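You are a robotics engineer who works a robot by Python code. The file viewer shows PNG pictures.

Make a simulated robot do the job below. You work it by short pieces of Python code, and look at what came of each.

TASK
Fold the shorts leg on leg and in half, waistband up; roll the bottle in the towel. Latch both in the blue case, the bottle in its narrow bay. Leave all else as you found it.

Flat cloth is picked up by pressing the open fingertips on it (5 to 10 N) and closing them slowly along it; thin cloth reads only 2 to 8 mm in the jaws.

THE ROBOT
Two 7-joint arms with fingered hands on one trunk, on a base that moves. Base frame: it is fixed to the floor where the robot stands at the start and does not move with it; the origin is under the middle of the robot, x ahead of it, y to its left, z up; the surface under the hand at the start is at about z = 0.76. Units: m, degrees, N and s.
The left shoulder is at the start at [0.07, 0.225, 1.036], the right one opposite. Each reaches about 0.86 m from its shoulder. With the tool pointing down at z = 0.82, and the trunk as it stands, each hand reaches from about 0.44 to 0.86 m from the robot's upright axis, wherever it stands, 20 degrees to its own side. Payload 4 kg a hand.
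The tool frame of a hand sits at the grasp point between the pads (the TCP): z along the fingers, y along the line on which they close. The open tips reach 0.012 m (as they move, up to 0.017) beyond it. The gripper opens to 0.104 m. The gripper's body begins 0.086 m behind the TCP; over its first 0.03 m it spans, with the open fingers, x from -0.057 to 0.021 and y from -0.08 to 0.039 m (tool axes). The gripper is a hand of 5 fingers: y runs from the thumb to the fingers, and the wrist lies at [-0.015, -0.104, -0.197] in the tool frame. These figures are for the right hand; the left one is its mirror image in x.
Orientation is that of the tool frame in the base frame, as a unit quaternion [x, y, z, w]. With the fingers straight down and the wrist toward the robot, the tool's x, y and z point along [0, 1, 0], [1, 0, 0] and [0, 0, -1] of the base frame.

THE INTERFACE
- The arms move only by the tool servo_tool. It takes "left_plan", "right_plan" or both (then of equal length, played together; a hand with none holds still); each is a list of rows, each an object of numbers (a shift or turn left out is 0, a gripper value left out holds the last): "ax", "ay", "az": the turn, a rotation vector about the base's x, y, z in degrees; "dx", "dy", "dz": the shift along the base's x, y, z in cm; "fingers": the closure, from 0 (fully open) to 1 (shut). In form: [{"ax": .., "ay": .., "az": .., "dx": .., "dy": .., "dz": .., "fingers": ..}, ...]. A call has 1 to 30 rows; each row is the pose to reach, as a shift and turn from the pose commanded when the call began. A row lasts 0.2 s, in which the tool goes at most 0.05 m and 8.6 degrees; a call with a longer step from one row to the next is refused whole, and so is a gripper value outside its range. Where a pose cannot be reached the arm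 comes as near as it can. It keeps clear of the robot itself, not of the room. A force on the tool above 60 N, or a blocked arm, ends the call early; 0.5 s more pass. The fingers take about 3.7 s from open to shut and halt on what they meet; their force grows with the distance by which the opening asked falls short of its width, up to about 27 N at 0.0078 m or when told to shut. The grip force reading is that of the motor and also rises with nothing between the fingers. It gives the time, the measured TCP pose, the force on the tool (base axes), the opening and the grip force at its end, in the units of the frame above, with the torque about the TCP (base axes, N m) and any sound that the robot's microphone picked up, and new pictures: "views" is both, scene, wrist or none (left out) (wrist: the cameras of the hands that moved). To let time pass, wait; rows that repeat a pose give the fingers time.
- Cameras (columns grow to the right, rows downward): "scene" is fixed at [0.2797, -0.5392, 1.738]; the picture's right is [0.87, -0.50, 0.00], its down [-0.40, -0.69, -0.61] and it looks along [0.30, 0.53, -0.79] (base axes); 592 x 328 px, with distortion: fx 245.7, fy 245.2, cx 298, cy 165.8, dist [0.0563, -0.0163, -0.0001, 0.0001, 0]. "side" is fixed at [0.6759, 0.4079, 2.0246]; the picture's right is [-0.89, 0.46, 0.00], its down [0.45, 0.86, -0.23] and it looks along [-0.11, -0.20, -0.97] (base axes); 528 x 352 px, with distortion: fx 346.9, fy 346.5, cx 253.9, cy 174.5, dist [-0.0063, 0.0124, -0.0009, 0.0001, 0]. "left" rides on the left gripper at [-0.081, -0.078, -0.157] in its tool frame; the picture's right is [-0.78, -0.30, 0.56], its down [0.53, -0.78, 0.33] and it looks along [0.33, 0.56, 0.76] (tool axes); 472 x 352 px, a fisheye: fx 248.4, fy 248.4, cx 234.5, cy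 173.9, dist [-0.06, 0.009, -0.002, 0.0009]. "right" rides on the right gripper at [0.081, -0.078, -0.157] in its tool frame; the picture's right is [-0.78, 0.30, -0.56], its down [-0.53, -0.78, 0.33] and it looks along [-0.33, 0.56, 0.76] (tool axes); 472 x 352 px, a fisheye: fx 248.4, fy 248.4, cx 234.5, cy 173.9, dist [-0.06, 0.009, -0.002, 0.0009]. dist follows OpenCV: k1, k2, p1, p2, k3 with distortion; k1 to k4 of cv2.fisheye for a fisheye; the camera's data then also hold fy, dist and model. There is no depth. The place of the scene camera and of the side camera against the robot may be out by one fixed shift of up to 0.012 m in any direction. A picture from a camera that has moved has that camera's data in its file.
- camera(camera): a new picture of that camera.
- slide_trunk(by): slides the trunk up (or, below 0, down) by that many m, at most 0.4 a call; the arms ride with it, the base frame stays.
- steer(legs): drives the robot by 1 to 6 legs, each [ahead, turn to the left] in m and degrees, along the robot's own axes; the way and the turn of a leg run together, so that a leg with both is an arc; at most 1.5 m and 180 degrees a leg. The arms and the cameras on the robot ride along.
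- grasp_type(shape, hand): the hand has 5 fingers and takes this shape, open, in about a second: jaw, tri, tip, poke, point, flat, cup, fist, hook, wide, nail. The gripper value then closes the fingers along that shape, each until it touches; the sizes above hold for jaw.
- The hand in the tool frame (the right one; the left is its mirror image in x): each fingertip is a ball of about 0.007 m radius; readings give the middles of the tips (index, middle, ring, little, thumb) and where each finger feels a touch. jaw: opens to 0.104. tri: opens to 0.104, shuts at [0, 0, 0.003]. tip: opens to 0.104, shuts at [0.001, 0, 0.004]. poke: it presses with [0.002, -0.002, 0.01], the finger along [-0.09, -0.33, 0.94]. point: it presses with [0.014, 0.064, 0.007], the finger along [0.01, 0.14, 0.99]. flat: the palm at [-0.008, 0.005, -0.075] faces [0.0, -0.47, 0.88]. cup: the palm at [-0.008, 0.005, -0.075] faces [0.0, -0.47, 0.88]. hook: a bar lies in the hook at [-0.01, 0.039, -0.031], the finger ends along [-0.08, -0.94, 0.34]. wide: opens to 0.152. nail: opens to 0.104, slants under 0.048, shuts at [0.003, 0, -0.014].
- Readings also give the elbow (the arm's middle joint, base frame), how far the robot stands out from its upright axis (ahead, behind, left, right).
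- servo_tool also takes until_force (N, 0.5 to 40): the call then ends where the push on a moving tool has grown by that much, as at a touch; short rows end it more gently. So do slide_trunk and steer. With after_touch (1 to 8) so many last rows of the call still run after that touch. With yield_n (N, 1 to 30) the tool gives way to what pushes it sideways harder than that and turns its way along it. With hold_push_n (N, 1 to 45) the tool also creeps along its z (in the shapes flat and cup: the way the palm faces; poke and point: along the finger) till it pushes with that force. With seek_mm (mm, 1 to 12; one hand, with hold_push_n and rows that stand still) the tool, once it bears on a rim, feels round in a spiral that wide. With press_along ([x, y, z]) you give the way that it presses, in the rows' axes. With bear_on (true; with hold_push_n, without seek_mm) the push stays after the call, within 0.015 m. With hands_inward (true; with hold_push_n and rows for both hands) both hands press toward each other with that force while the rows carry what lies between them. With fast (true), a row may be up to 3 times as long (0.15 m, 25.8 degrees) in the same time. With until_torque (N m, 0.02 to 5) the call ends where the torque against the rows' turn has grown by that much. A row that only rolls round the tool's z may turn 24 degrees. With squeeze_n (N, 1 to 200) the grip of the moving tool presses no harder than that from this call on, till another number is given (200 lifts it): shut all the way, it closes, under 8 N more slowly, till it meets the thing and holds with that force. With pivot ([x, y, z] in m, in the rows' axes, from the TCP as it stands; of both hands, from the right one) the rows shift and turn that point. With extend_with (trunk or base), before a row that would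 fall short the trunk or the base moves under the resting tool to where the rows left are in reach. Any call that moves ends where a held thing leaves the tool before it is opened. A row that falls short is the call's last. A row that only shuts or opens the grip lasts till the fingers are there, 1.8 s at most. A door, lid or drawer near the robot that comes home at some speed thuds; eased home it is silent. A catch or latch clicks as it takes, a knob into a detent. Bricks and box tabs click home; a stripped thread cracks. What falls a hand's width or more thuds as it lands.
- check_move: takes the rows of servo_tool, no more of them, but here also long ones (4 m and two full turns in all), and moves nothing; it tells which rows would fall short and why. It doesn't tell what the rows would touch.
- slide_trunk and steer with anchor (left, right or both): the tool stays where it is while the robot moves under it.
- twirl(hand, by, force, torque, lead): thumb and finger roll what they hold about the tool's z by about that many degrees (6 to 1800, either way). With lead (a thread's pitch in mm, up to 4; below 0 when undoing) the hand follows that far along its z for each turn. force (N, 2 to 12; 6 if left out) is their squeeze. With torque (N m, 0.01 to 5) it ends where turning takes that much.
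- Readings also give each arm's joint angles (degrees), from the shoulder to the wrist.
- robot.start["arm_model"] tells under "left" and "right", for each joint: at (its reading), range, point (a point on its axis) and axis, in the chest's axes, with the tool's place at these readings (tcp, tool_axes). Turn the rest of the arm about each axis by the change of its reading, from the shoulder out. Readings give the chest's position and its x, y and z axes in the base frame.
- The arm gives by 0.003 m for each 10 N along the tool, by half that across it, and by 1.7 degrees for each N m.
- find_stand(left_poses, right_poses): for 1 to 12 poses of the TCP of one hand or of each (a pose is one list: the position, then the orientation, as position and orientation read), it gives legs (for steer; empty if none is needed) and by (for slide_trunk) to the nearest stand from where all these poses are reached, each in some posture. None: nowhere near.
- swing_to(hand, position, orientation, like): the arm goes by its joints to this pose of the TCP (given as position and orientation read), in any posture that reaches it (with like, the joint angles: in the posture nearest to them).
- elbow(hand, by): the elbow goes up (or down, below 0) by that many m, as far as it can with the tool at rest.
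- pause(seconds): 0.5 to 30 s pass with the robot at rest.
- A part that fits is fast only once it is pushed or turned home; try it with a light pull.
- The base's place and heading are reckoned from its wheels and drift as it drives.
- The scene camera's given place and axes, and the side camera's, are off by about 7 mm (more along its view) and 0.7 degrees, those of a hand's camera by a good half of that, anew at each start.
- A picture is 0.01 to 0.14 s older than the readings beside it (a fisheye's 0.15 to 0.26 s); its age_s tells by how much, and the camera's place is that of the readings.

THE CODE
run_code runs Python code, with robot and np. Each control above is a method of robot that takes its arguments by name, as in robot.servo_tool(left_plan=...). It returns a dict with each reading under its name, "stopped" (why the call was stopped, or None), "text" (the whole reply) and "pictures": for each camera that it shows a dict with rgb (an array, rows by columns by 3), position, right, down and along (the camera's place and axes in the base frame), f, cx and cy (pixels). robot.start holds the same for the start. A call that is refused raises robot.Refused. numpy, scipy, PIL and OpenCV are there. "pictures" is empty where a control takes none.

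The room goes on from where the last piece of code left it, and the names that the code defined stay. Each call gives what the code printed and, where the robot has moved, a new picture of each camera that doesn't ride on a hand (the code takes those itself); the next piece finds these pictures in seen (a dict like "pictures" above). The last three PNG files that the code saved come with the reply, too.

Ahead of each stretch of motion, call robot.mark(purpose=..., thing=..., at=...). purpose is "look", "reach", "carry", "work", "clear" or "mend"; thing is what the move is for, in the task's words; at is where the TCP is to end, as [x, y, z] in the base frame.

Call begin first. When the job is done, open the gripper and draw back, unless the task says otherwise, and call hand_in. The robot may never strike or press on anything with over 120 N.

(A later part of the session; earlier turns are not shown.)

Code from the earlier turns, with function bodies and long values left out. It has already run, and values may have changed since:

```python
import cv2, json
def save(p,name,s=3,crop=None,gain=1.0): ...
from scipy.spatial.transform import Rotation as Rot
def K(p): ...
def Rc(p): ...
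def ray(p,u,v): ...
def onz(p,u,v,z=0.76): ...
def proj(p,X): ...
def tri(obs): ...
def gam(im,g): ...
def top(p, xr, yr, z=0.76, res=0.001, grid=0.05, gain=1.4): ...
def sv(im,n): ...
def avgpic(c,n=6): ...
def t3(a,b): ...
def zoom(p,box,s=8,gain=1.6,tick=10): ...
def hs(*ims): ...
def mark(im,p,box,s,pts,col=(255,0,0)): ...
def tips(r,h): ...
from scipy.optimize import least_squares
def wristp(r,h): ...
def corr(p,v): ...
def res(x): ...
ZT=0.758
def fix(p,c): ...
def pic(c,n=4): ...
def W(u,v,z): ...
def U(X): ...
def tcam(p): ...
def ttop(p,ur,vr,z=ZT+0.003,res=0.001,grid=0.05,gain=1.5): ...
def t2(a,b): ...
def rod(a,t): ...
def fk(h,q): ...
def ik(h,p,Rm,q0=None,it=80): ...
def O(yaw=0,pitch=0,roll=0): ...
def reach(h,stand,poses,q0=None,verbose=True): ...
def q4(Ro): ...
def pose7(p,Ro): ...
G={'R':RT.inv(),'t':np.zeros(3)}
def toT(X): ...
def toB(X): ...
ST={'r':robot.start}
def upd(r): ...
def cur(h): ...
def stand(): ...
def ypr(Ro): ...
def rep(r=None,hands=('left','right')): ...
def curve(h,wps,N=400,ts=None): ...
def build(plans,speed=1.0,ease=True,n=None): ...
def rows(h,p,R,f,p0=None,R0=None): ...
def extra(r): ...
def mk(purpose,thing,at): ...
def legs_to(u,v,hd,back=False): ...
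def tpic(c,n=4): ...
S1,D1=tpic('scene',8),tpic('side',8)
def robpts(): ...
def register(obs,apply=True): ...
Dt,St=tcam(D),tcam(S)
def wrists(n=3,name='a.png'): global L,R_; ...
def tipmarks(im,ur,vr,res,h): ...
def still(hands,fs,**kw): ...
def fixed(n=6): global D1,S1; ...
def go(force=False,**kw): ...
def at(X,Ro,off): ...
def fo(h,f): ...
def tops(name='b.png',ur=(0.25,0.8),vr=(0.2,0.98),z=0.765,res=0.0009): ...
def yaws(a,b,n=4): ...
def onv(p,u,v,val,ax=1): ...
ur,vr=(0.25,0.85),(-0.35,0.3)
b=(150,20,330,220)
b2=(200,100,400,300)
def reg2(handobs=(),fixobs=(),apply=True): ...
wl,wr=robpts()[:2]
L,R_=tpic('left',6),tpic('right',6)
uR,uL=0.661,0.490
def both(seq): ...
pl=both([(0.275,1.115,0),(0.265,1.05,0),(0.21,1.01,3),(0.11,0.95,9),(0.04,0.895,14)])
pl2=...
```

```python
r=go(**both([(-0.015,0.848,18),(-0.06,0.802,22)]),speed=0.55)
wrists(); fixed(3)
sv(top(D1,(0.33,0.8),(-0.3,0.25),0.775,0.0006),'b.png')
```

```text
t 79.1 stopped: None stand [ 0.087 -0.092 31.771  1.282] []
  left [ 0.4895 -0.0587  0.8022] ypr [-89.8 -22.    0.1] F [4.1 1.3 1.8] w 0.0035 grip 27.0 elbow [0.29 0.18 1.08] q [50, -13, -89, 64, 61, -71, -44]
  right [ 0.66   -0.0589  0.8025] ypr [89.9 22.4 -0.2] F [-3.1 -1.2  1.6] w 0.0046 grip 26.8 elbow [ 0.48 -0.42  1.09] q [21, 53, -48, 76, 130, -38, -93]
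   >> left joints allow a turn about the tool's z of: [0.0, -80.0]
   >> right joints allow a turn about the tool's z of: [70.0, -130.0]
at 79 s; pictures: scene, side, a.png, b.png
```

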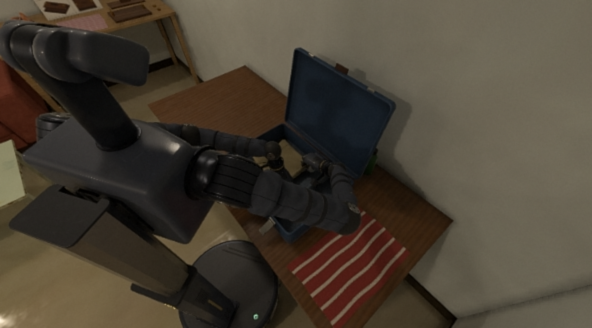

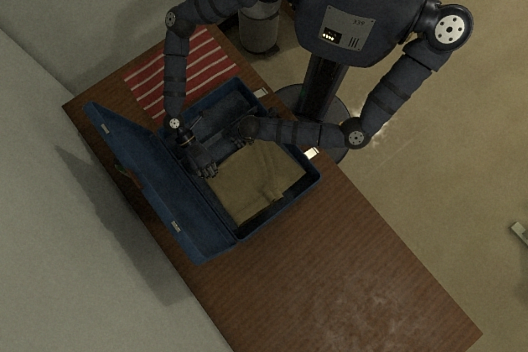

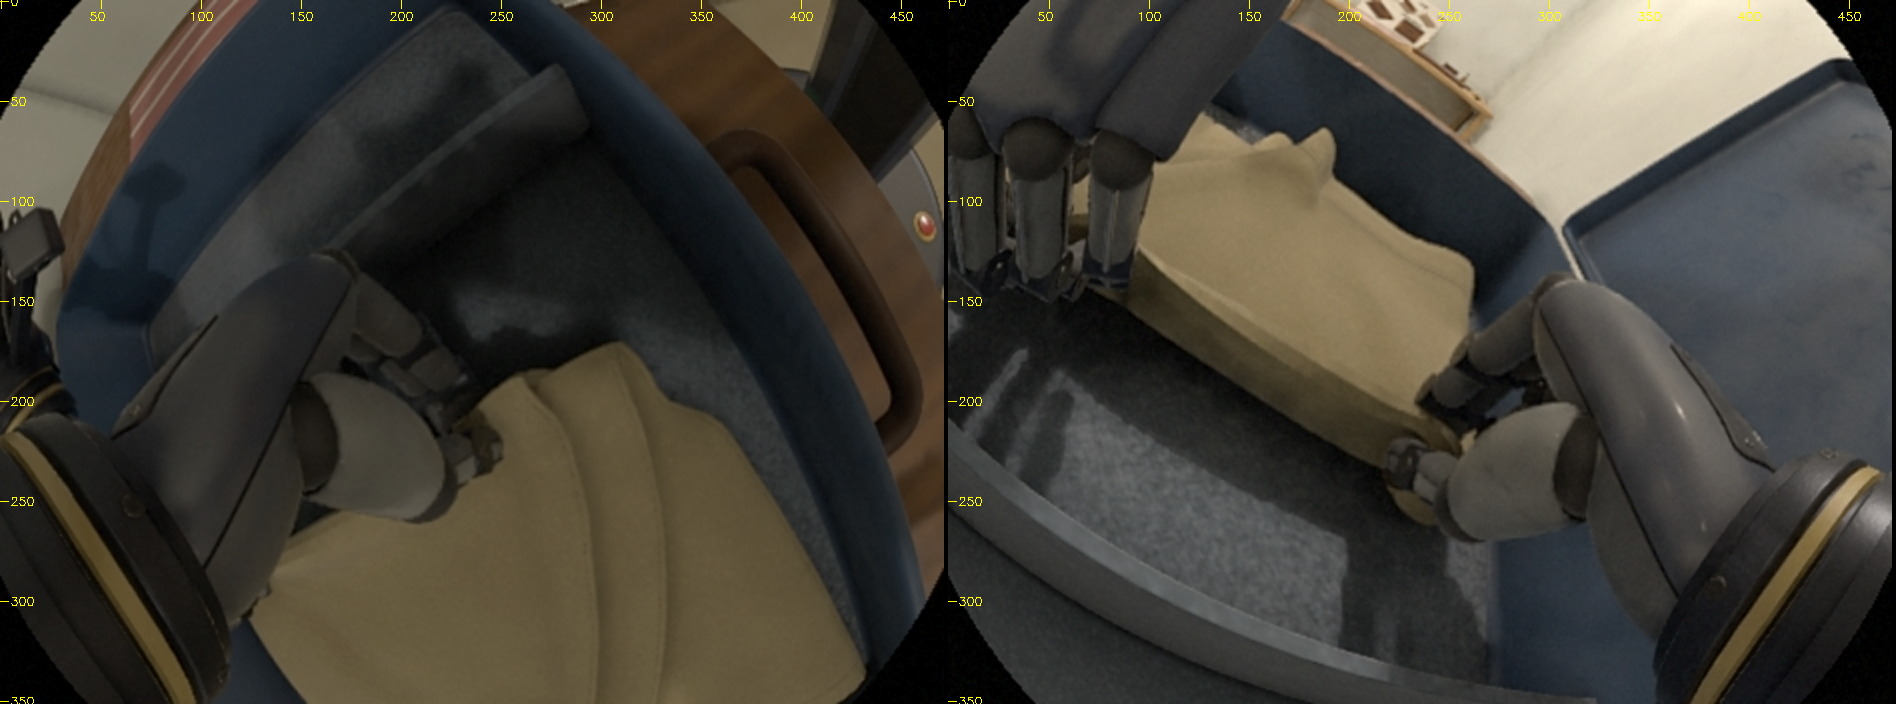

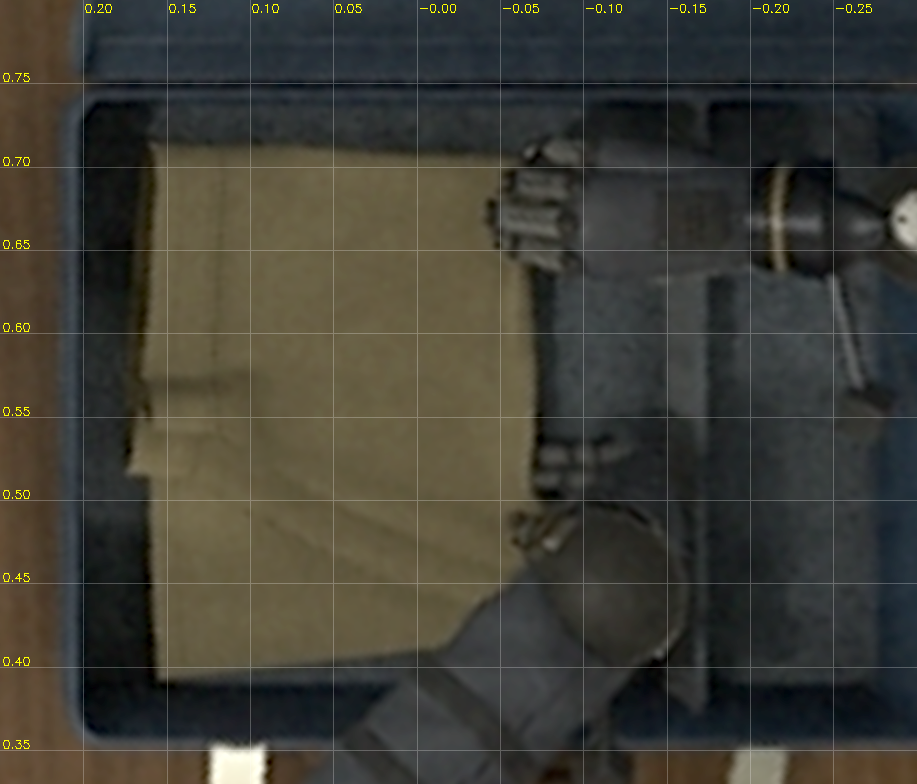

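```python
mk('clear','shorts',(0.66,-0.085,0.91))
pl=dict(right=[((0.665,-0.066,0.798),O(90,22),0.78),((0.665,-0.083,0.812),O(90,18),0.66),((0.655,-0.095,0.86),O(88,12),0.55),((0.645,-0.11,0.91),O(84,8),0.45)],
        left=[((0.495,-0.066,0.798),O(-90,-22),0.78),((0.495,-0.080,0.812),O(-88,-18),0.66),((0.492,-0.065,0.86),O(-82,-10),0.55),((0.485,-0.03,0.91),O(-72,-3),0.45)])
r=go(**pl,speed=0.8)
wrists(); fixed(3)
sv(hs(top(D1,(0.33,0.8),(-0.3,0.25),0.775,0.0008),top(R_,(0.33,0.8),(-0.3,0.25),0.775,0.0008)),'b.png')
```

```text
t 82.3 stopped: None stand [ 0.087 -0.092 31.771  1.281] []
  left [ 0.4839 -0.0311  0.9097] ypr [-72.1  -2.7  -0. ] F [ 0.9 -1.2 -0.1] w 0.056 grip 0.1 elbow [0.26 0.29 1.1 ] q [56, 7, -82, 92, 70, -63, -25]
  right [ 0.6458 -0.1105  0.9096] ypr [84.   7.9  0.4] F [-0.9 -0.7  0.8] w 0.0563 grip 0.0 elbow [ 0.49 -0.48  1.21] q [37, 75, -63, 104, 104, -31, -46]
   >> left joints allow a turn about the tool's z of: [80.0, -100.0]
   >> right joints allow a turn about the tool's z of: [10.0, -160.0]
at 82 s; pictures: scene, side, a.png, b.png
```

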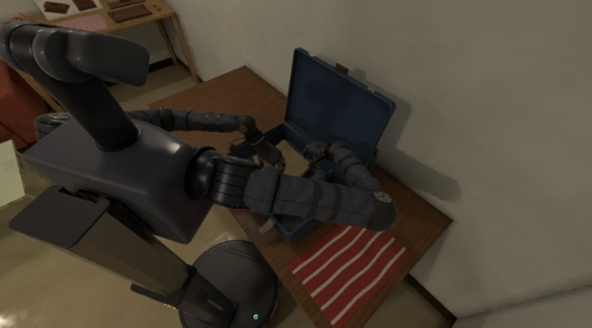

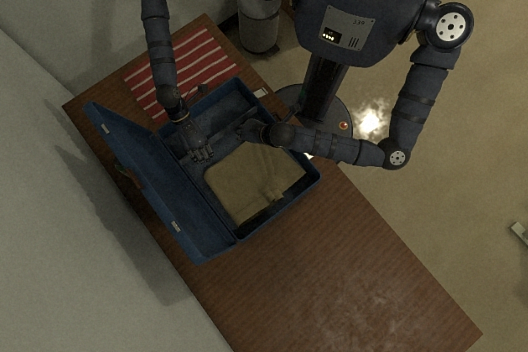

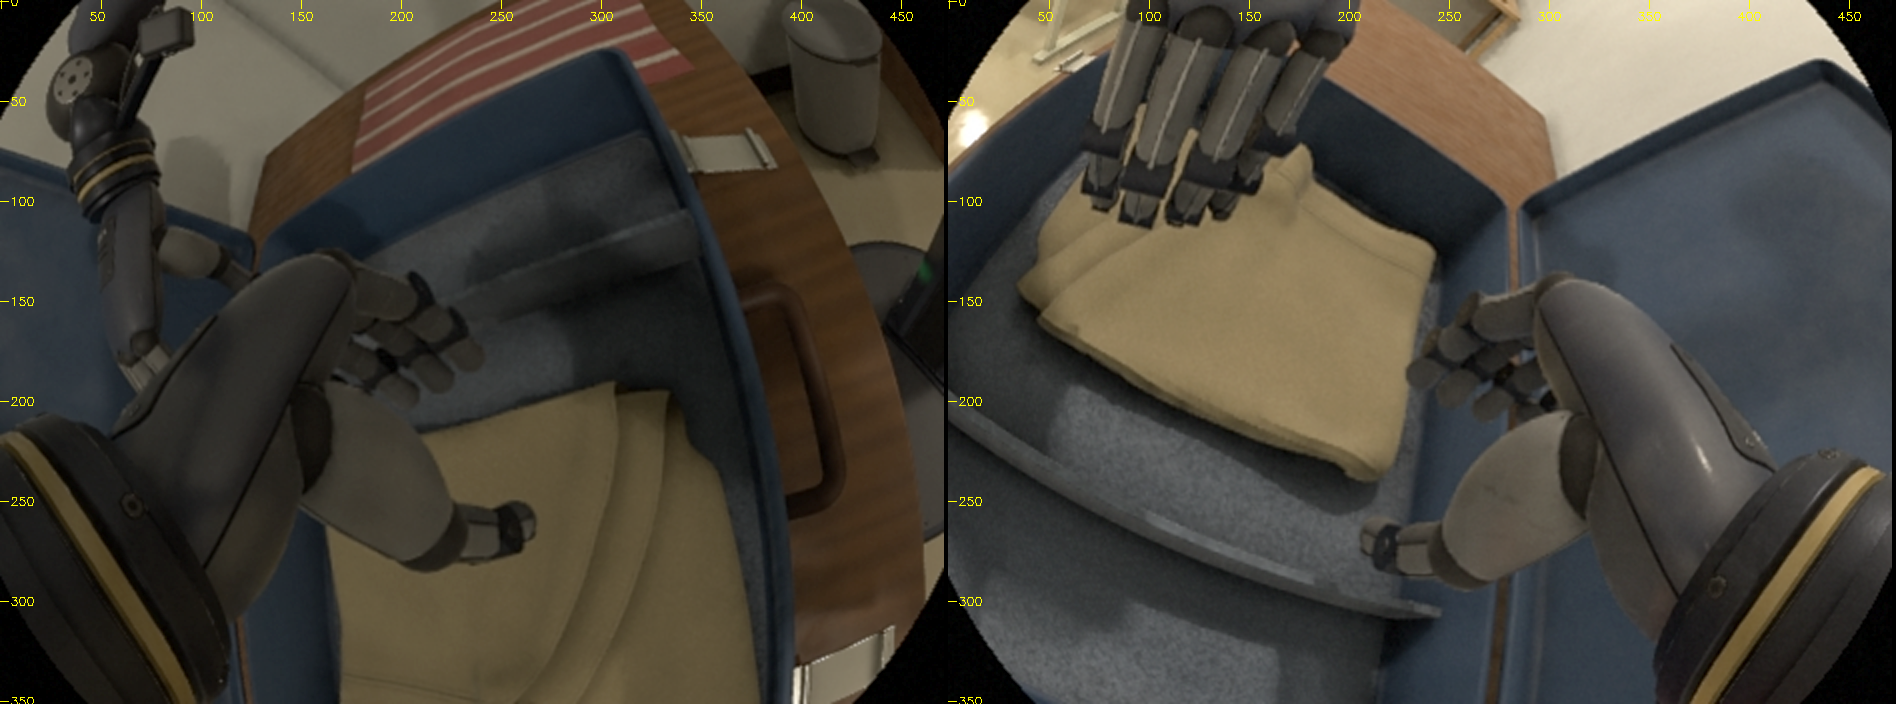

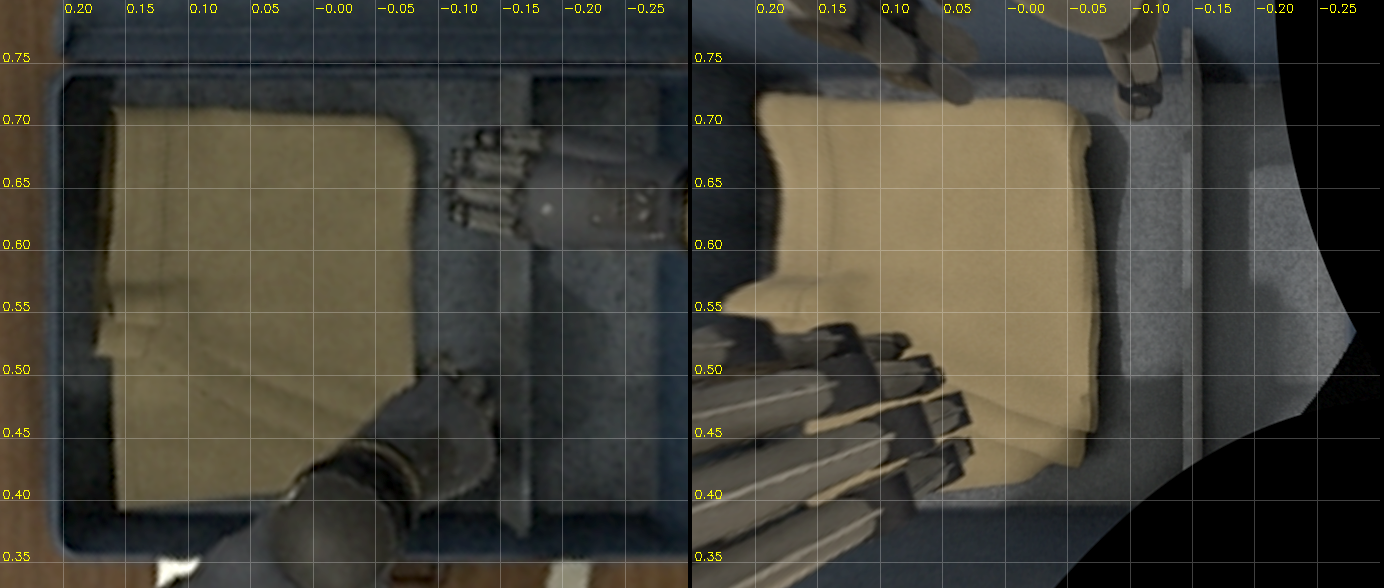

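```python
def Ob(yaw,tilt):
    z=np.array([np.cos(np.radians(yaw)),np.sin(np.radians(yaw)),0]); y=np.array([z[1],-z[0],0]); z=z*np.cos(np.radians(tilt))+np.array([0,0,-np.sin(np.radians(tilt))])
    return Rot.from_matrix(np.c_[np.cross(y,z),y,z])
from scipy.spatial.transform import Slerp
def mix(A,B,t): return Slerp([0,1],Rot.concatenate([A,B]))(t)
oB=Ob(78,18); B=np.array([0.905,-0.247,0.84]); pre=B-0.095*oB.apply([0,0,1])+[0,0,0.005]
st=list(stand()); st[3]=1.11
R0_=cur('right')[1]
wp=[((0.645,-0.24,0.935),mix(R0_,oB,0.2),0.4),((0.69,-0.375,0.925),mix(R0_,oB,0.5),0.3),((0.80,-0.40,0.895),mix(R0_,oB,0.85),0.25),(tuple(pre),oB,0.25)]
reach('right',st,[(w[0],w[1]) for w in wp]+[(B,oB)],np.radians(ST['r']['right_joint angles']))
mk('reach','bottle',pre)
r=upd(robot.slide_trunk(by=-0.17,anchor='both')); rep(r); extra(r)
r=go(right=wp,left=[((0.45,0.06,0.95),O(-45),0.5),((0.40,0.20,0.97),O(0),0.55)],speed=0.9)
wrists()
```

```text
right [ 0.645 -0.24   0.935] err 0.000 [ 47. 110. -64. 109. 156. -44. -64.] elbow [ 0.38 -0.55  1.18] wrist [ 0.64 -0.41  1.09]
right [ 0.69  -0.375  0.925] err 0.000 [ 100.  113. -109.   84.  158.  -61.  -51.] elbow [ 0.34 -0.57  1.08] wrist [ 0.64 -0.57  1.03]
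right [ 0.8   -0.4    0.895] err 0.000 [ 150.  115. -144.   65.  144.  -54.  -20.] elbow [ 0.38 -0.53  0.99] wrist [ 0.69 -0.58  0.95]
right [ 0.886 -0.335  0.874] err 0.053 [ 167.  129. -144.   77.  108.  -42.   16.] elbow [ 0.38 -0.49  0.91] wrist [ 0.69 -0.51  0.94]
right [ 0.905 -0.247  0.84 ] err 0.108 [ 167.  139. -144.   89.   92.  -40.   26.] elbow [ 0.35 -0.46  0.87] wrist [ 0.66 -0.45  0.92]
t 85.3 stopped: None stand [ 0.087 -0.092 31.771  1.11 ] []
  left [ 0.4845 -0.0317  0.9104] ypr [-72.2  -2.8  -0.2] F [ 0.5 -1.   0. ] w 0.056 grip 0.0 elbow [0.3  0.3  1.01] q [71, 4, -71, 100, 82, -77, -14]
  right [ 0.6459 -0.1101  0.9104] ypr [84.   8.   0.4] F [-0.6 -1.3  0.7] w 0.0563 grip 0.1 elbow [ 0.48 -0.5   1.09] q [55, 84, -56, 114, 108, -50, -30]
Traceback (most recent call last):
  File "code38", line 14, in <module>
    r=go(right=wp,left=[((0.45,0.06,0.95),O(-45),0.5),((0.40,0.20,0.97),O(0),0.55)],speed=0.9)
  File "code24", line 9, in go
    if 'every row is in reach' not in t and not force: raise RuntimeError(t)
                                                       ^^^^^^^^^^^^^^^^^^^^^
RuntimeError: right hand would fall short: row 16, 17, 18 (row 16: joint 3, 5 at its end (1 is at the shoulder); short by 0.036 m and 6.0 degrees; another posture of the arm reaches the last pose; with extend_with the robot looks for a place from which the rows are in reach)
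left fingertips at the last pose, as now bent (base frame): [[0.384, 0.263, 0.965], [0.38, 0.28, 0.965], [0.379, 0.296, 0.968], [0.378, 0.312, 0.981], [0.312, 0.257, 0.966]]
right fingertips at the last pose, as now bent (base frame): [[0.954, -0.179, 0.878], [0.953, -0.184, 0.862], [0.953, -0.193, 0.847], [0.954, -0.209, 0.837], [0.882, -0.179, 0.873]]
at 85 s; pictures: scene, side
```

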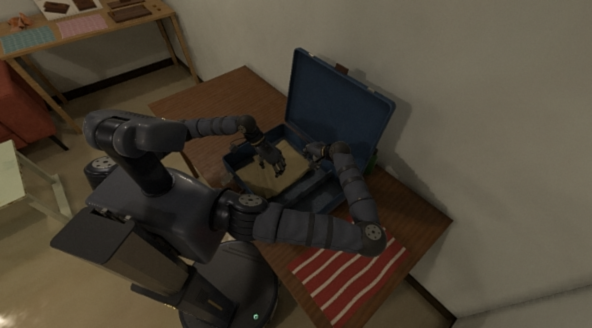

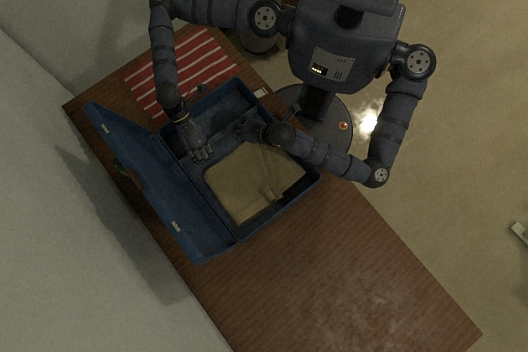

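```python
def ride(h,st0,st1):
    p,Ro=cur(h); Rz=Rot.from_euler('z',st1[2]-st0[2],degrees=True)
    return Rz.apply(p-[st0[0],st0[1],st0[3]])+[st1[0],st1[1],st1[3]],Rz*Ro
def sim(h,st,start,wp,q0,n=6,show=True):
    Ps=[start[0]]+[np.array(w[0]) for w in wp]; Rs=[start[1]]+[w[1] for w in wp]; q=q0; Rb=Rot.from_euler('z',st[2],degrees=True); c=np.array([st[0],st[1],st[3]])
    for i in range(len(wp)):
        em=0
        for t in np.linspace(0,1,n+1)[1:]:
            p=Ps[i]*(1-t)+Ps[i+1]*t; q,e,pts=ik(h,Rb.inv().apply(p-c),(Rb.inv()*mix(Rs[i],Rs[i+1],t)).as_matrix(),q,30); em=max(em,e)
        if show: print('  ',h,p.round(3),'err %.3f'%em,np.degrees(q).round(0),'elb',(Rb.apply(pts[3])+c).round(2),'wr',(Rb.apply(pts[5])+c).round(2))
    return q
st0=stand(); qR=np.radians(ST['r']['right_joint angles'])
for st in [(0.105,-0.086,8,1.11),(0.105,-0.086,14,1.11),(0.105,-0.086,8,1.06)]:
    s0=ride('right',st0,st); print(st,s0[0].round(3))
    wp=[((0.70,-0.36,0.915),mix(s0[1],oB,0.5)),((0.80,-0.385,0.895),mix(s0[1],oB,0.88)),(tuple(pre),oB),(B,oB)]
    sim('right',st,s0,wp,qR)
```

```text
(0.105, -0.086, 8, 1.11) [ 0.609 -0.328  0.91 ]
   right [ 0.7   -0.36   0.915] err 0.000 [ 43.  77. -48.  89. 136. -43. -25.] elb [ 0.32 -0.6   1.05] wr [ 0.62 -0.54  1.03]
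   right [ 0.8   -0.385  0.895] err 0.000 [ 34.  56. -25.  66. 126. -46.  -3.] elb [ 0.36 -0.55  0.96] wr [ 0.67 -0.56  0.95]
   right [ 0.886 -0.335  0.874] err 0.000 [ 46.  37. -19.  46. 109. -47.   3.] elb [ 0.44 -0.46  0.94] wr [ 0.74 -0.5   0.92]
   right [ 0.905 -0.247  0.84 ] err 0.000 [ 47.  25. -17.  42. 101. -41.   2.] elb [ 0.45 -0.4   0.92] wr [ 0.76 -0.41  0.89]
(0.105, -0.086, 14, 1.11) [ 0.631 -0.274  0.91 ]
   right [ 0.7   -0.36   0.915] err 0.000 [ 43.  88. -56.  90. 156. -42. -42.] elb [ 0.33 -0.6   1.1 ] wr [ 0.63 -0.54  1.02]
   right [ 0.8   -0.385  0.895] err 0.000 [ 20.  64. -16.  70. 135. -43.  -8.] elb [ 0.37 -0.56  0.98] wr [ 0.68 -0.56  0.95]
   right [ 0.886 -0.335  0.874] err 0.000 [ 36.  44. -13.  53. 111. -45.   5.] elb [ 0.44 -0.47  0.93] wr [ 0.74 -0.5   0.92]
   right [ 0.905 -0.247  0.84 ] err 0.000 [ 38.  33. -12.  52. 100. -40.   7.] elb [ 0.45 -0.41  0.9 ] wr [ 0.76 -0.41  0.89]
(0.105, -0.086, 8, 1.06) [ 0.609 -0.328  0.86 ]
   right [ 0.7   -0.36   0.915] err 0.000 [ 49.  79. -48.  90. 133. -47. -18.] elb [ 0.32 -0.61  1.02] wr [ 0.62 -0.54  1.03]
   right [ 0.8   -0.385  0.895] err 0.000 [ 39.  61. -29.  70. 126. -45.   4.] elb [ 0.36 -0.56  0.94] wr [ 0.67 -0.56  0.95]
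   right [ 0.886 -0.335  0.874] err 0.000 [ 49.  42. -25.  52. 109. -45.  12.] elb [ 0.43 -0.48  0.91] wr [ 0.74 -0.5   0.92]
   right [ 0.905 -0.247  0.84 ] err 0.000 [ 48.  31. -24.  51.  99. -39.  14.] elb [ 0.45 -0.43  0.88] wr [ 0.76 -0.41  0.89]
at 85 s; pictures: none, as the robot has not moved
```

```python
r=upd(robot.steer(legs=[[0.018,-23]])); rep(r); extra(r)
R0_=cur('right')[1]
wp=[((0.70,-0.36,0.915),mix(R0_,oB,0.5),0.33),((0.80,-0.385,0.895),mix(R0_,oB,0.88),0.25),((0.878,-0.345,0.877),oB,0.25)]
lp=[((0.47,-0.12,0.95),O(-65),0.5),((0.47,0.0,0.97),O(-30),0.55)]
r=go(right=wp,left=lp,speed=0.9)
wrists(); fixed(4)
b=(300,120,420,230); b2=(60,60,200,200)
sv(hs(mark(zoom(S1,b,7),S1,b,7,robpts()),mark(zoom(D1,b2,6),D1,b2,6,robpts())),'b.png')
```

```text
t 87.3 stopped: None stand [ 0.11  -0.089  8.671  1.111] []
  left [ 0.4958 -0.1846  0.91  ] ypr [-95.3  -2.8  -0. ] F [-0.7 -2.4  0.4] w 0.056 grip 0.1 elbow [0.46 0.2  1.01] q [71, 4, -71, 100, 82, -77, -14]
  right [ 0.613  -0.3206  0.9099] ypr [60.9  8.1  0.6] F [-0.  -2.5  1.3] w 0.0563 grip 0.1 elbow [ 0.31 -0.62  1.09] q [55, 84, -56, 114, 108, -50, -30]
t 90.9 stopped: None stand [ 0.11  -0.089  8.671  1.111] []
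  left [4.704e-01 2.000e-04 9.699e-01] ypr [-29.9   0.3  -0.1] F [ 1.1 -1.4  2.1] w 0.0475 grip 0.1 elbow [0.39 0.35 1.04] q [73, 33, -60, 139, 63, -96, 56]
  right [ 0.8781 -0.3442  0.8772] ypr [-12.2  -0.2  72.1] F [-2.1 -4.   0.2] w 0.0789 grip 0.0 elbow [ 0.43 -0.51  0.97] q [49, 48, -44, 51, 137, -37, -3]
   >> left joints allow a turn about the tool's z of: [230.0, -150.0]
   >> right joints allow a turn about the tool's z of: [80.0, -30.0]
at 91 s; pictures: scene, side, a.png, b.png
```

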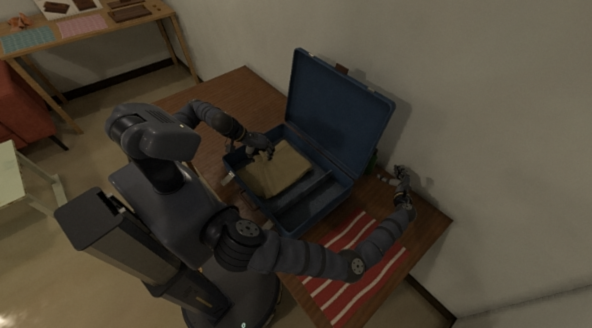

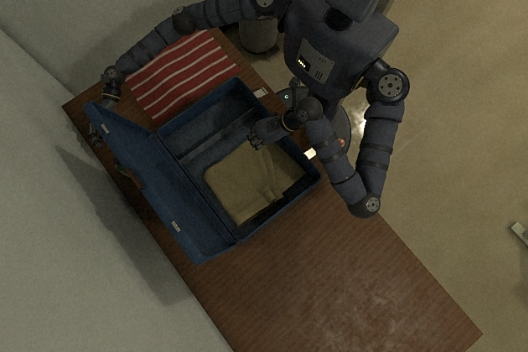

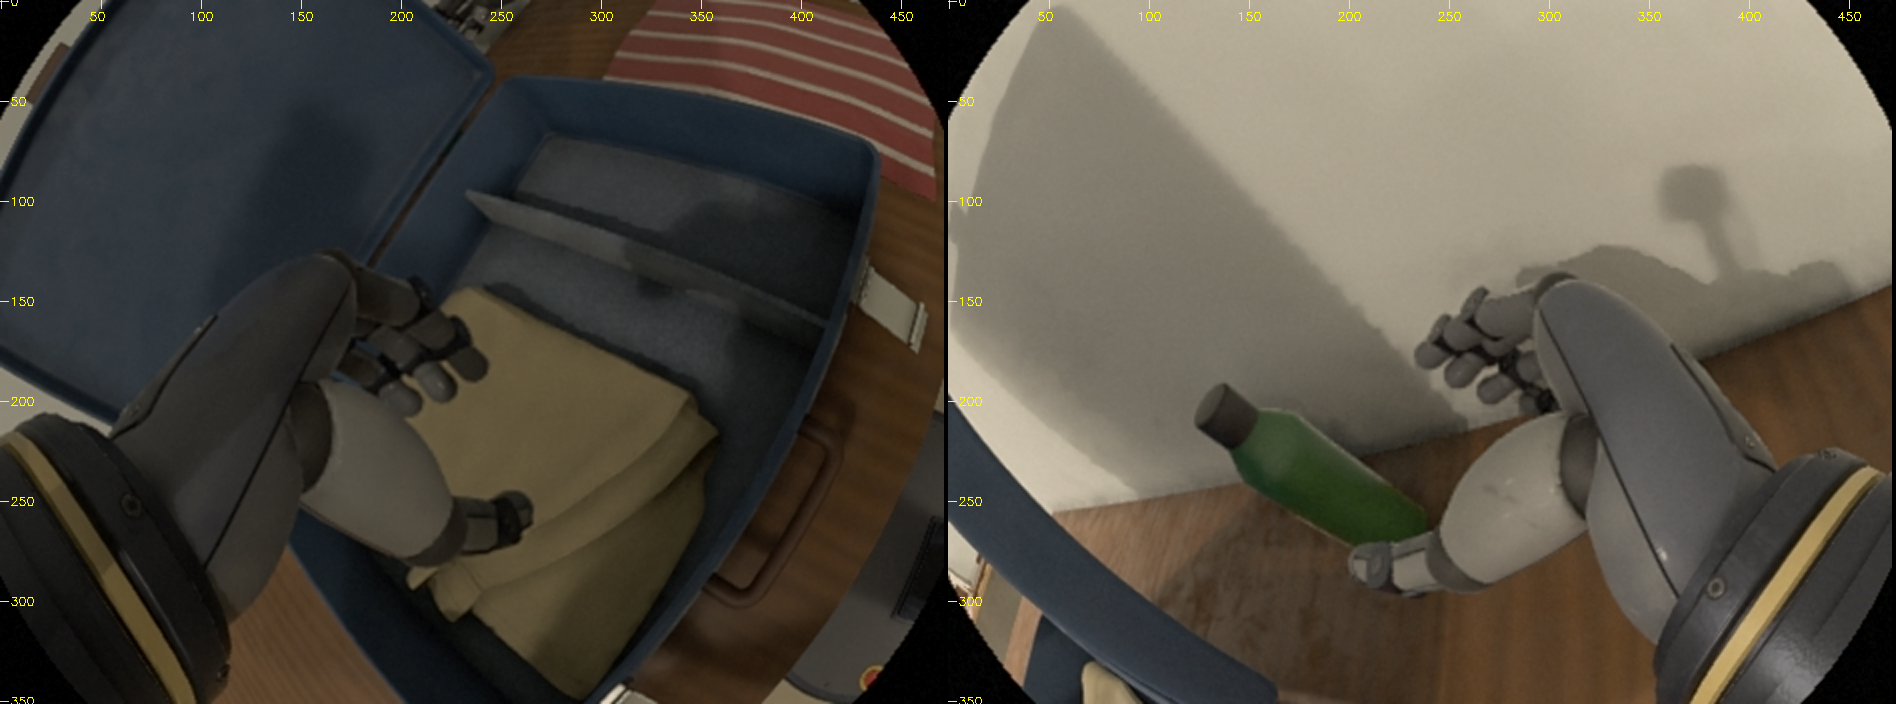

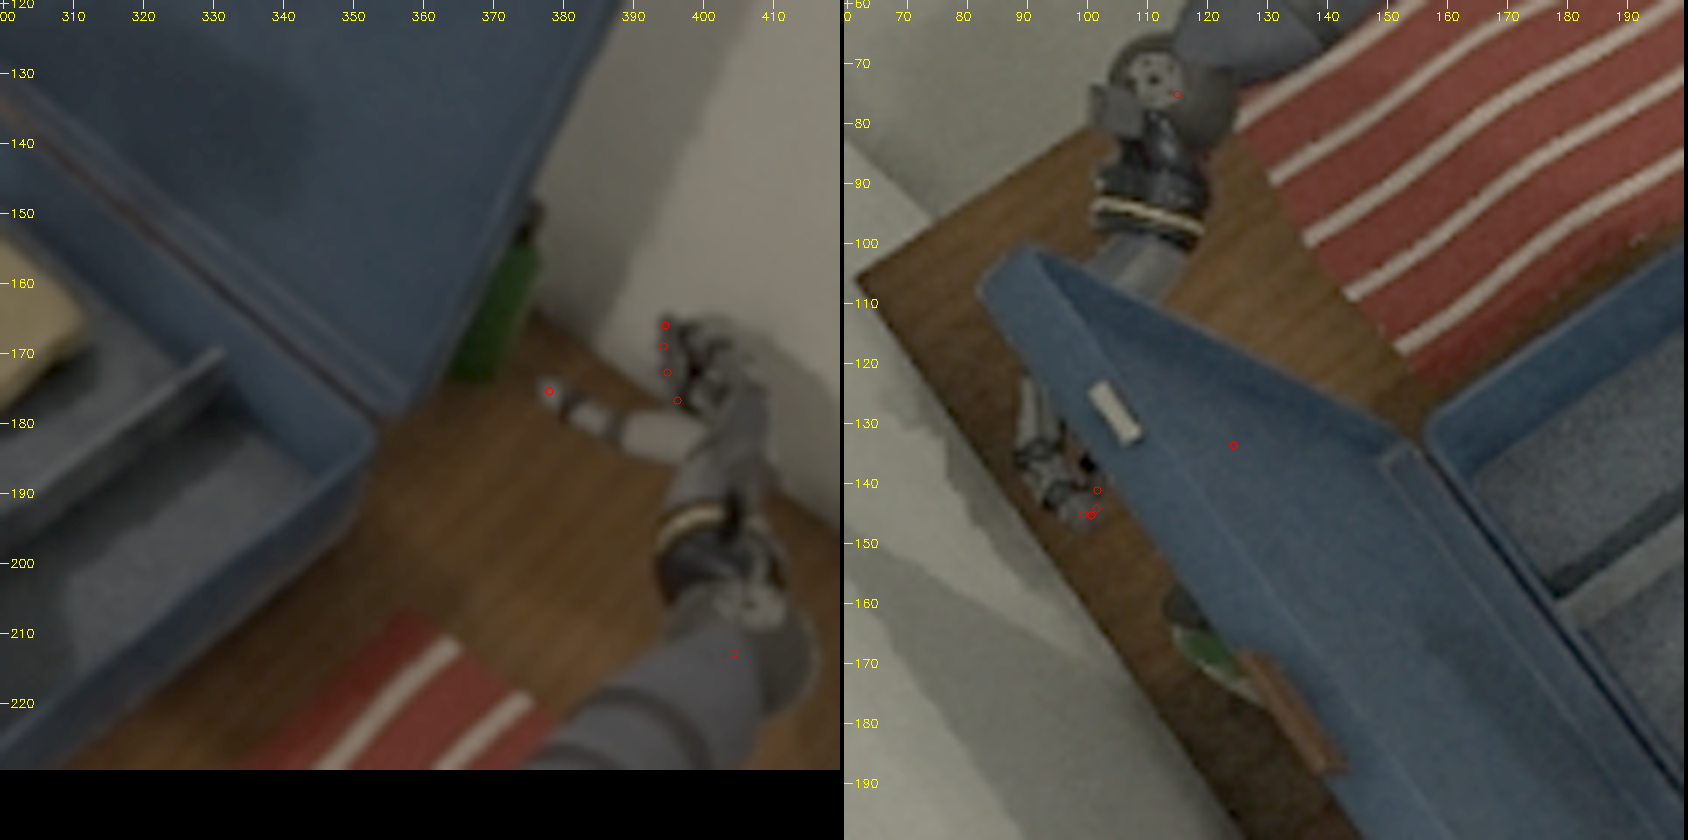

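```python
R_=tpic('right',8)
print(tri([(R_,131.5,203),(S1,374.3,149.7),(D1,116.3,160.5)]))
def circ(c,r,z,n=60): a=np.linspace(0,2*np.pi,n); return np.c_[c[0]+r*np.cos(a),c[1]+r*np.sin(a),np.full(n,z)]
def poly(im,p,box,s,X,col=(255,0,0)):
    uv=proj(p,X); pts=((uv-np.array(box[:2])+.5)*s).round().astype(np.int32); cv2.polylines(im,[pts],False,col,1); return im
def onu(p,u,v,val): return onv(p,u,v,val,0)
c=tri([(R_,131.5,203),(S1,374.3,149.7),(D1,116.3,160.5)])[0]
b=(110,180,260,290); im=zoom(R_,b,7,1.5); b2=(350,140,385,180); im2=zoom(S1,b2,18,2.0,5)
for r_,z in [(0.0135,c[2]),(0.0135,c[2]-0.02),(0.022,c[2]-0.045),(0.022,0.82),(0.022,ZT)]:
    poly(im,R_,b,7,circ(c,r_,z)); poly(im2,S1,b2,18,circ(c,r_,z))
sv(hs(im,im2),'a.png')
```

```text
(array([ 0.9014, -0.2467,  0.9178]), [0.0011, 0.0012, 0.0017])
at 91 s; pictures: a.png
```

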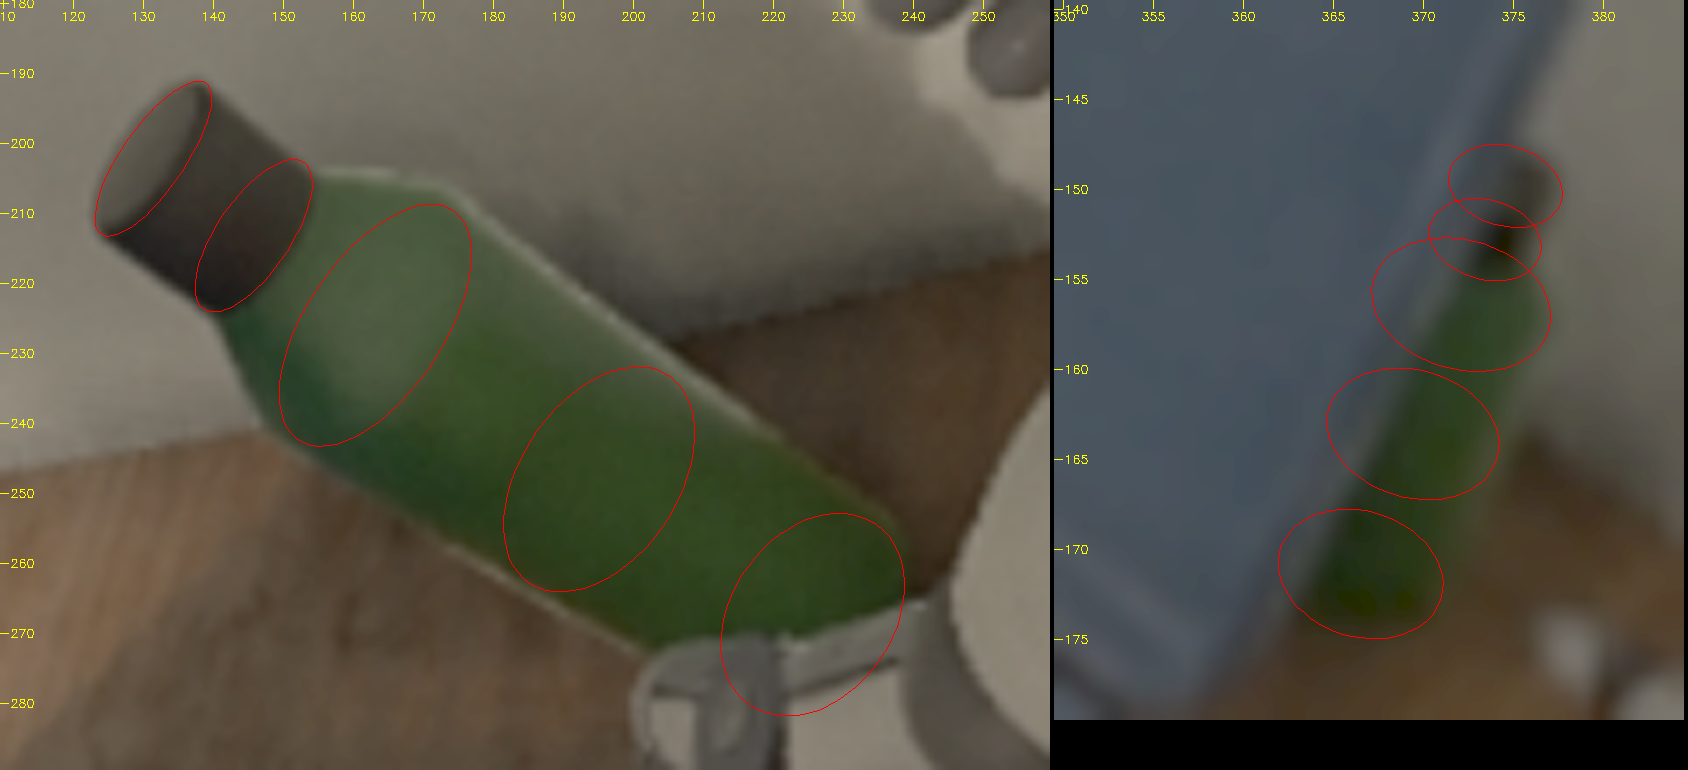

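```python
hz=np.array([np.cos(np.radians(78)),np.sin(np.radians(78)),0])
B=np.array([0.9014,-0.2467,0.836])+0.004*hz
mk('reach','bottle',B)
r=go(right=[(tuple(B-0.05*hz+[0,0,0.014]),oB,0.25),(tuple(B),oB,0.27)],speed=0.55)
R_=tpic('right',3); im0=zoom(R_,(0,0,472,352),2,1.3,50)
r=still(['right'],[0.4,0.5,0.6,1.0,1.0],squeeze_n=12)
print(r['right_fingertips'])
R_=tpic('right',3); sv(hs(im0,zoom(R_,(0,0,472,352),2,1.3,50)),'a.png')
```

```text
t 92.6 stopped: None stand [ 0.11  -0.089  8.671  1.111] []
  right [ 0.902  -0.2435  0.8359] ypr [-11.8   0.2  72. ] F [-1.9 -4.7  0. ] w 0.0774 grip 0.0 elbow [ 0.46 -0.45  0.95] q [51, 36, -48, 46, 135, -29, -6]
   >> right joints allow a turn about the tool's z of: [70.0, -20.0]
t 95.1 stopped: None stand [ 0.11  -0.089  8.671  1.111] [('right_touch', [[0.0055, 0.0225, 0.0013], [-0.0119, 0.0241, 0.0024], [-0.0269, 0.0233, 0.0006], None, [0.0002, -0.0224, -0.0003]])]
  right [ 0.9023 -0.2433  0.8357] ypr [-11.8   0.2  72. ] F [-2.8 -5.3 -0.3] w 0.0414 grip 12.3 elbow [ 0.46 -0.45  0.95] q [51, 36, -48, 46, 135, -29, -6]
   >> right joints allow a turn about the tool's z of: [70.0, -20.0]
[[0.0058, 0.029, 0.0037], [-0.0111, 0.0286, 0.0039], [-0.0271, 0.0289, 0.0004], [-0.0426, 0.0256, -0.0119], [0.0011, -0.0263, 0.0018]]
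at 95 s; pictures: scene, side, a.png
```

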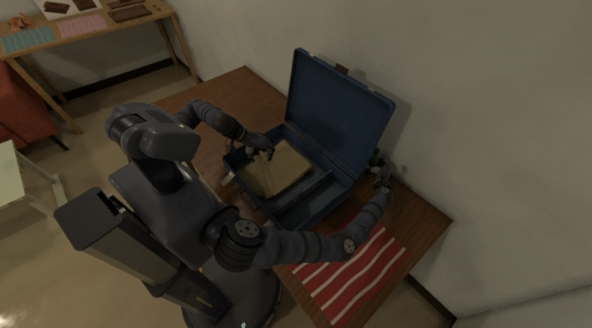

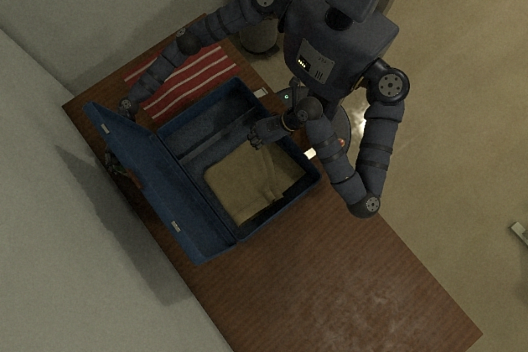

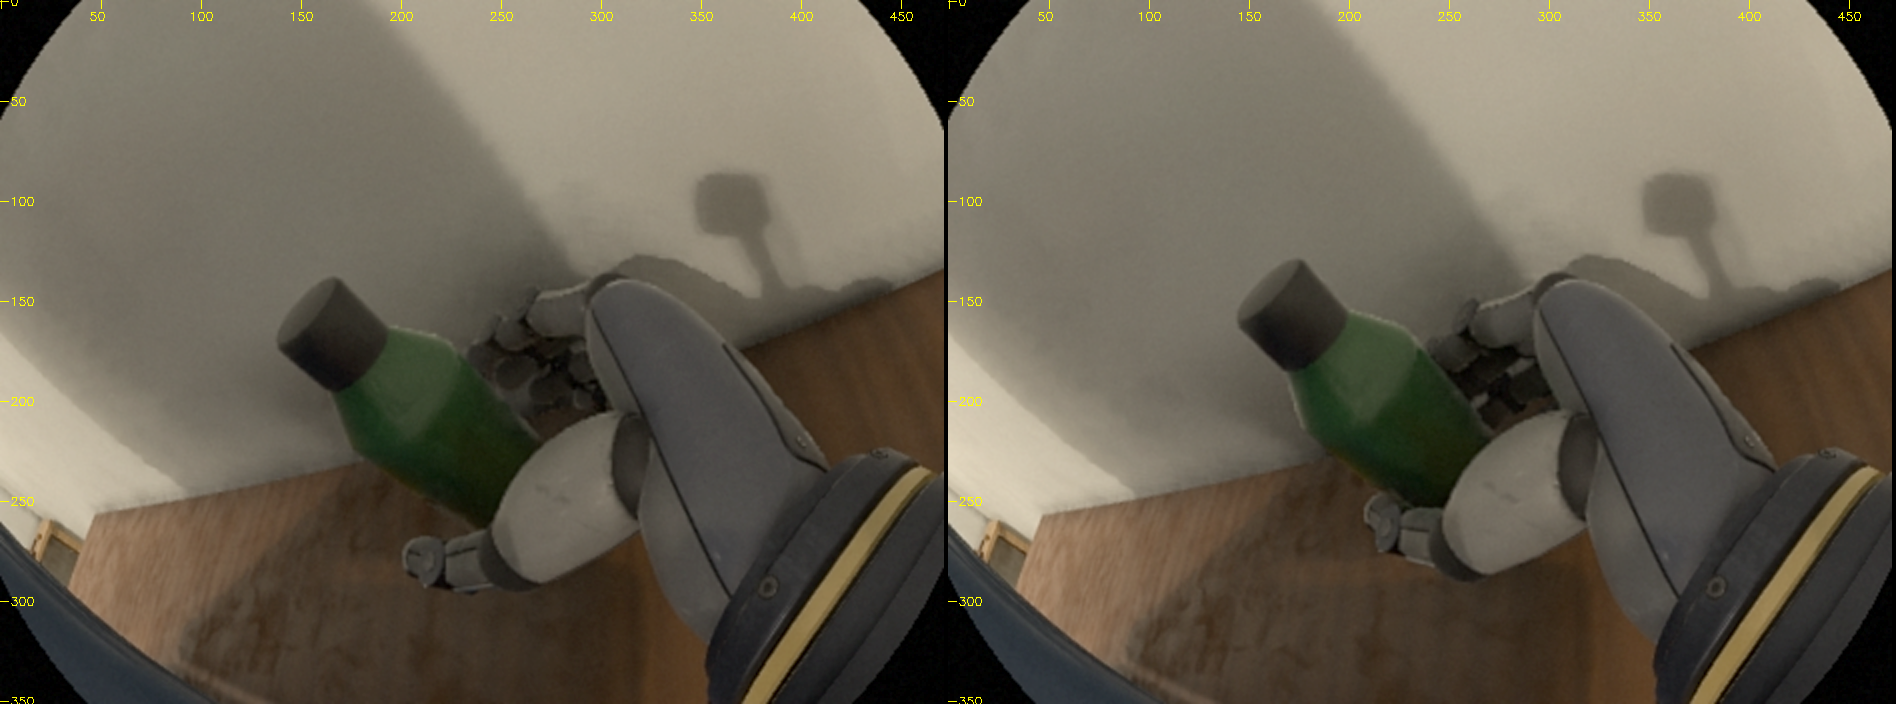

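```python
oP=O(0,0,-18)
mk('carry','bottle',(0.51,-0.478,0.785))
r=go(right=[((0.898,-0.262,0.856),oB),((0.872,-0.365,0.875),oB),((0.79,-0.44,0.875),mix(oB,oP,0.4)),((0.66,-0.455,0.84),oP)],speed=0.8)
r=upd(robot.steer(legs=[[-0.15,0]])); rep(r); extra(r)
wrists(); fixed(4)
sv(hs(*[top(p,(0.25,0.8),(-0.7,-0.25),0.761,0.0009) for p in (S1,D1,R_)]),'b.png')
```

```text
t 96.6 stopped: stopped in row 6 (right hand): the held thing left the tool; the commanded pose is now the measured one stand [ 0.11  -0.089  8.671  1.111] []
  right [ 0.8565 -0.3875  0.8752] ypr [-11.8  -0.1  68.7] F [-0.5 -4.3  0.5] w 0.0168 grip 0.1 elbow [ 0.41 -0.53  0.98] q [47, 53, -44, 53, 138, -40, -4]
   >> right joints allow a turn about the tool's z of: [80.0, -30.0]
   >> stopped in row 6 (right hand): the held thing left the tool; the commanded pose is now the measured one
t 98.7 stopped: None stand [-0.044 -0.116  8.371  1.111] []
  left [ 0.3208 -0.0238  0.9697] ypr [-30.3   0.2   0. ] F [ 2.1 -2.2  0.3] w 0.0475 grip 0.1 elbow [0.24 0.32 1.04] q [73, 33, -60, 139, 63, -96, 56]
  right [ 0.7064 -0.4123  0.8742] ypr [-12.1  -0.1  68.8] F [-2.1 -4.8  0.6] w 0.0 grip 2.8 elbow [ 0.26 -0.55  0.98] q [47, 53, -44, 53, 138, -40, -4]
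at 99 s; pictures: scene, side, a.png, b.png
```

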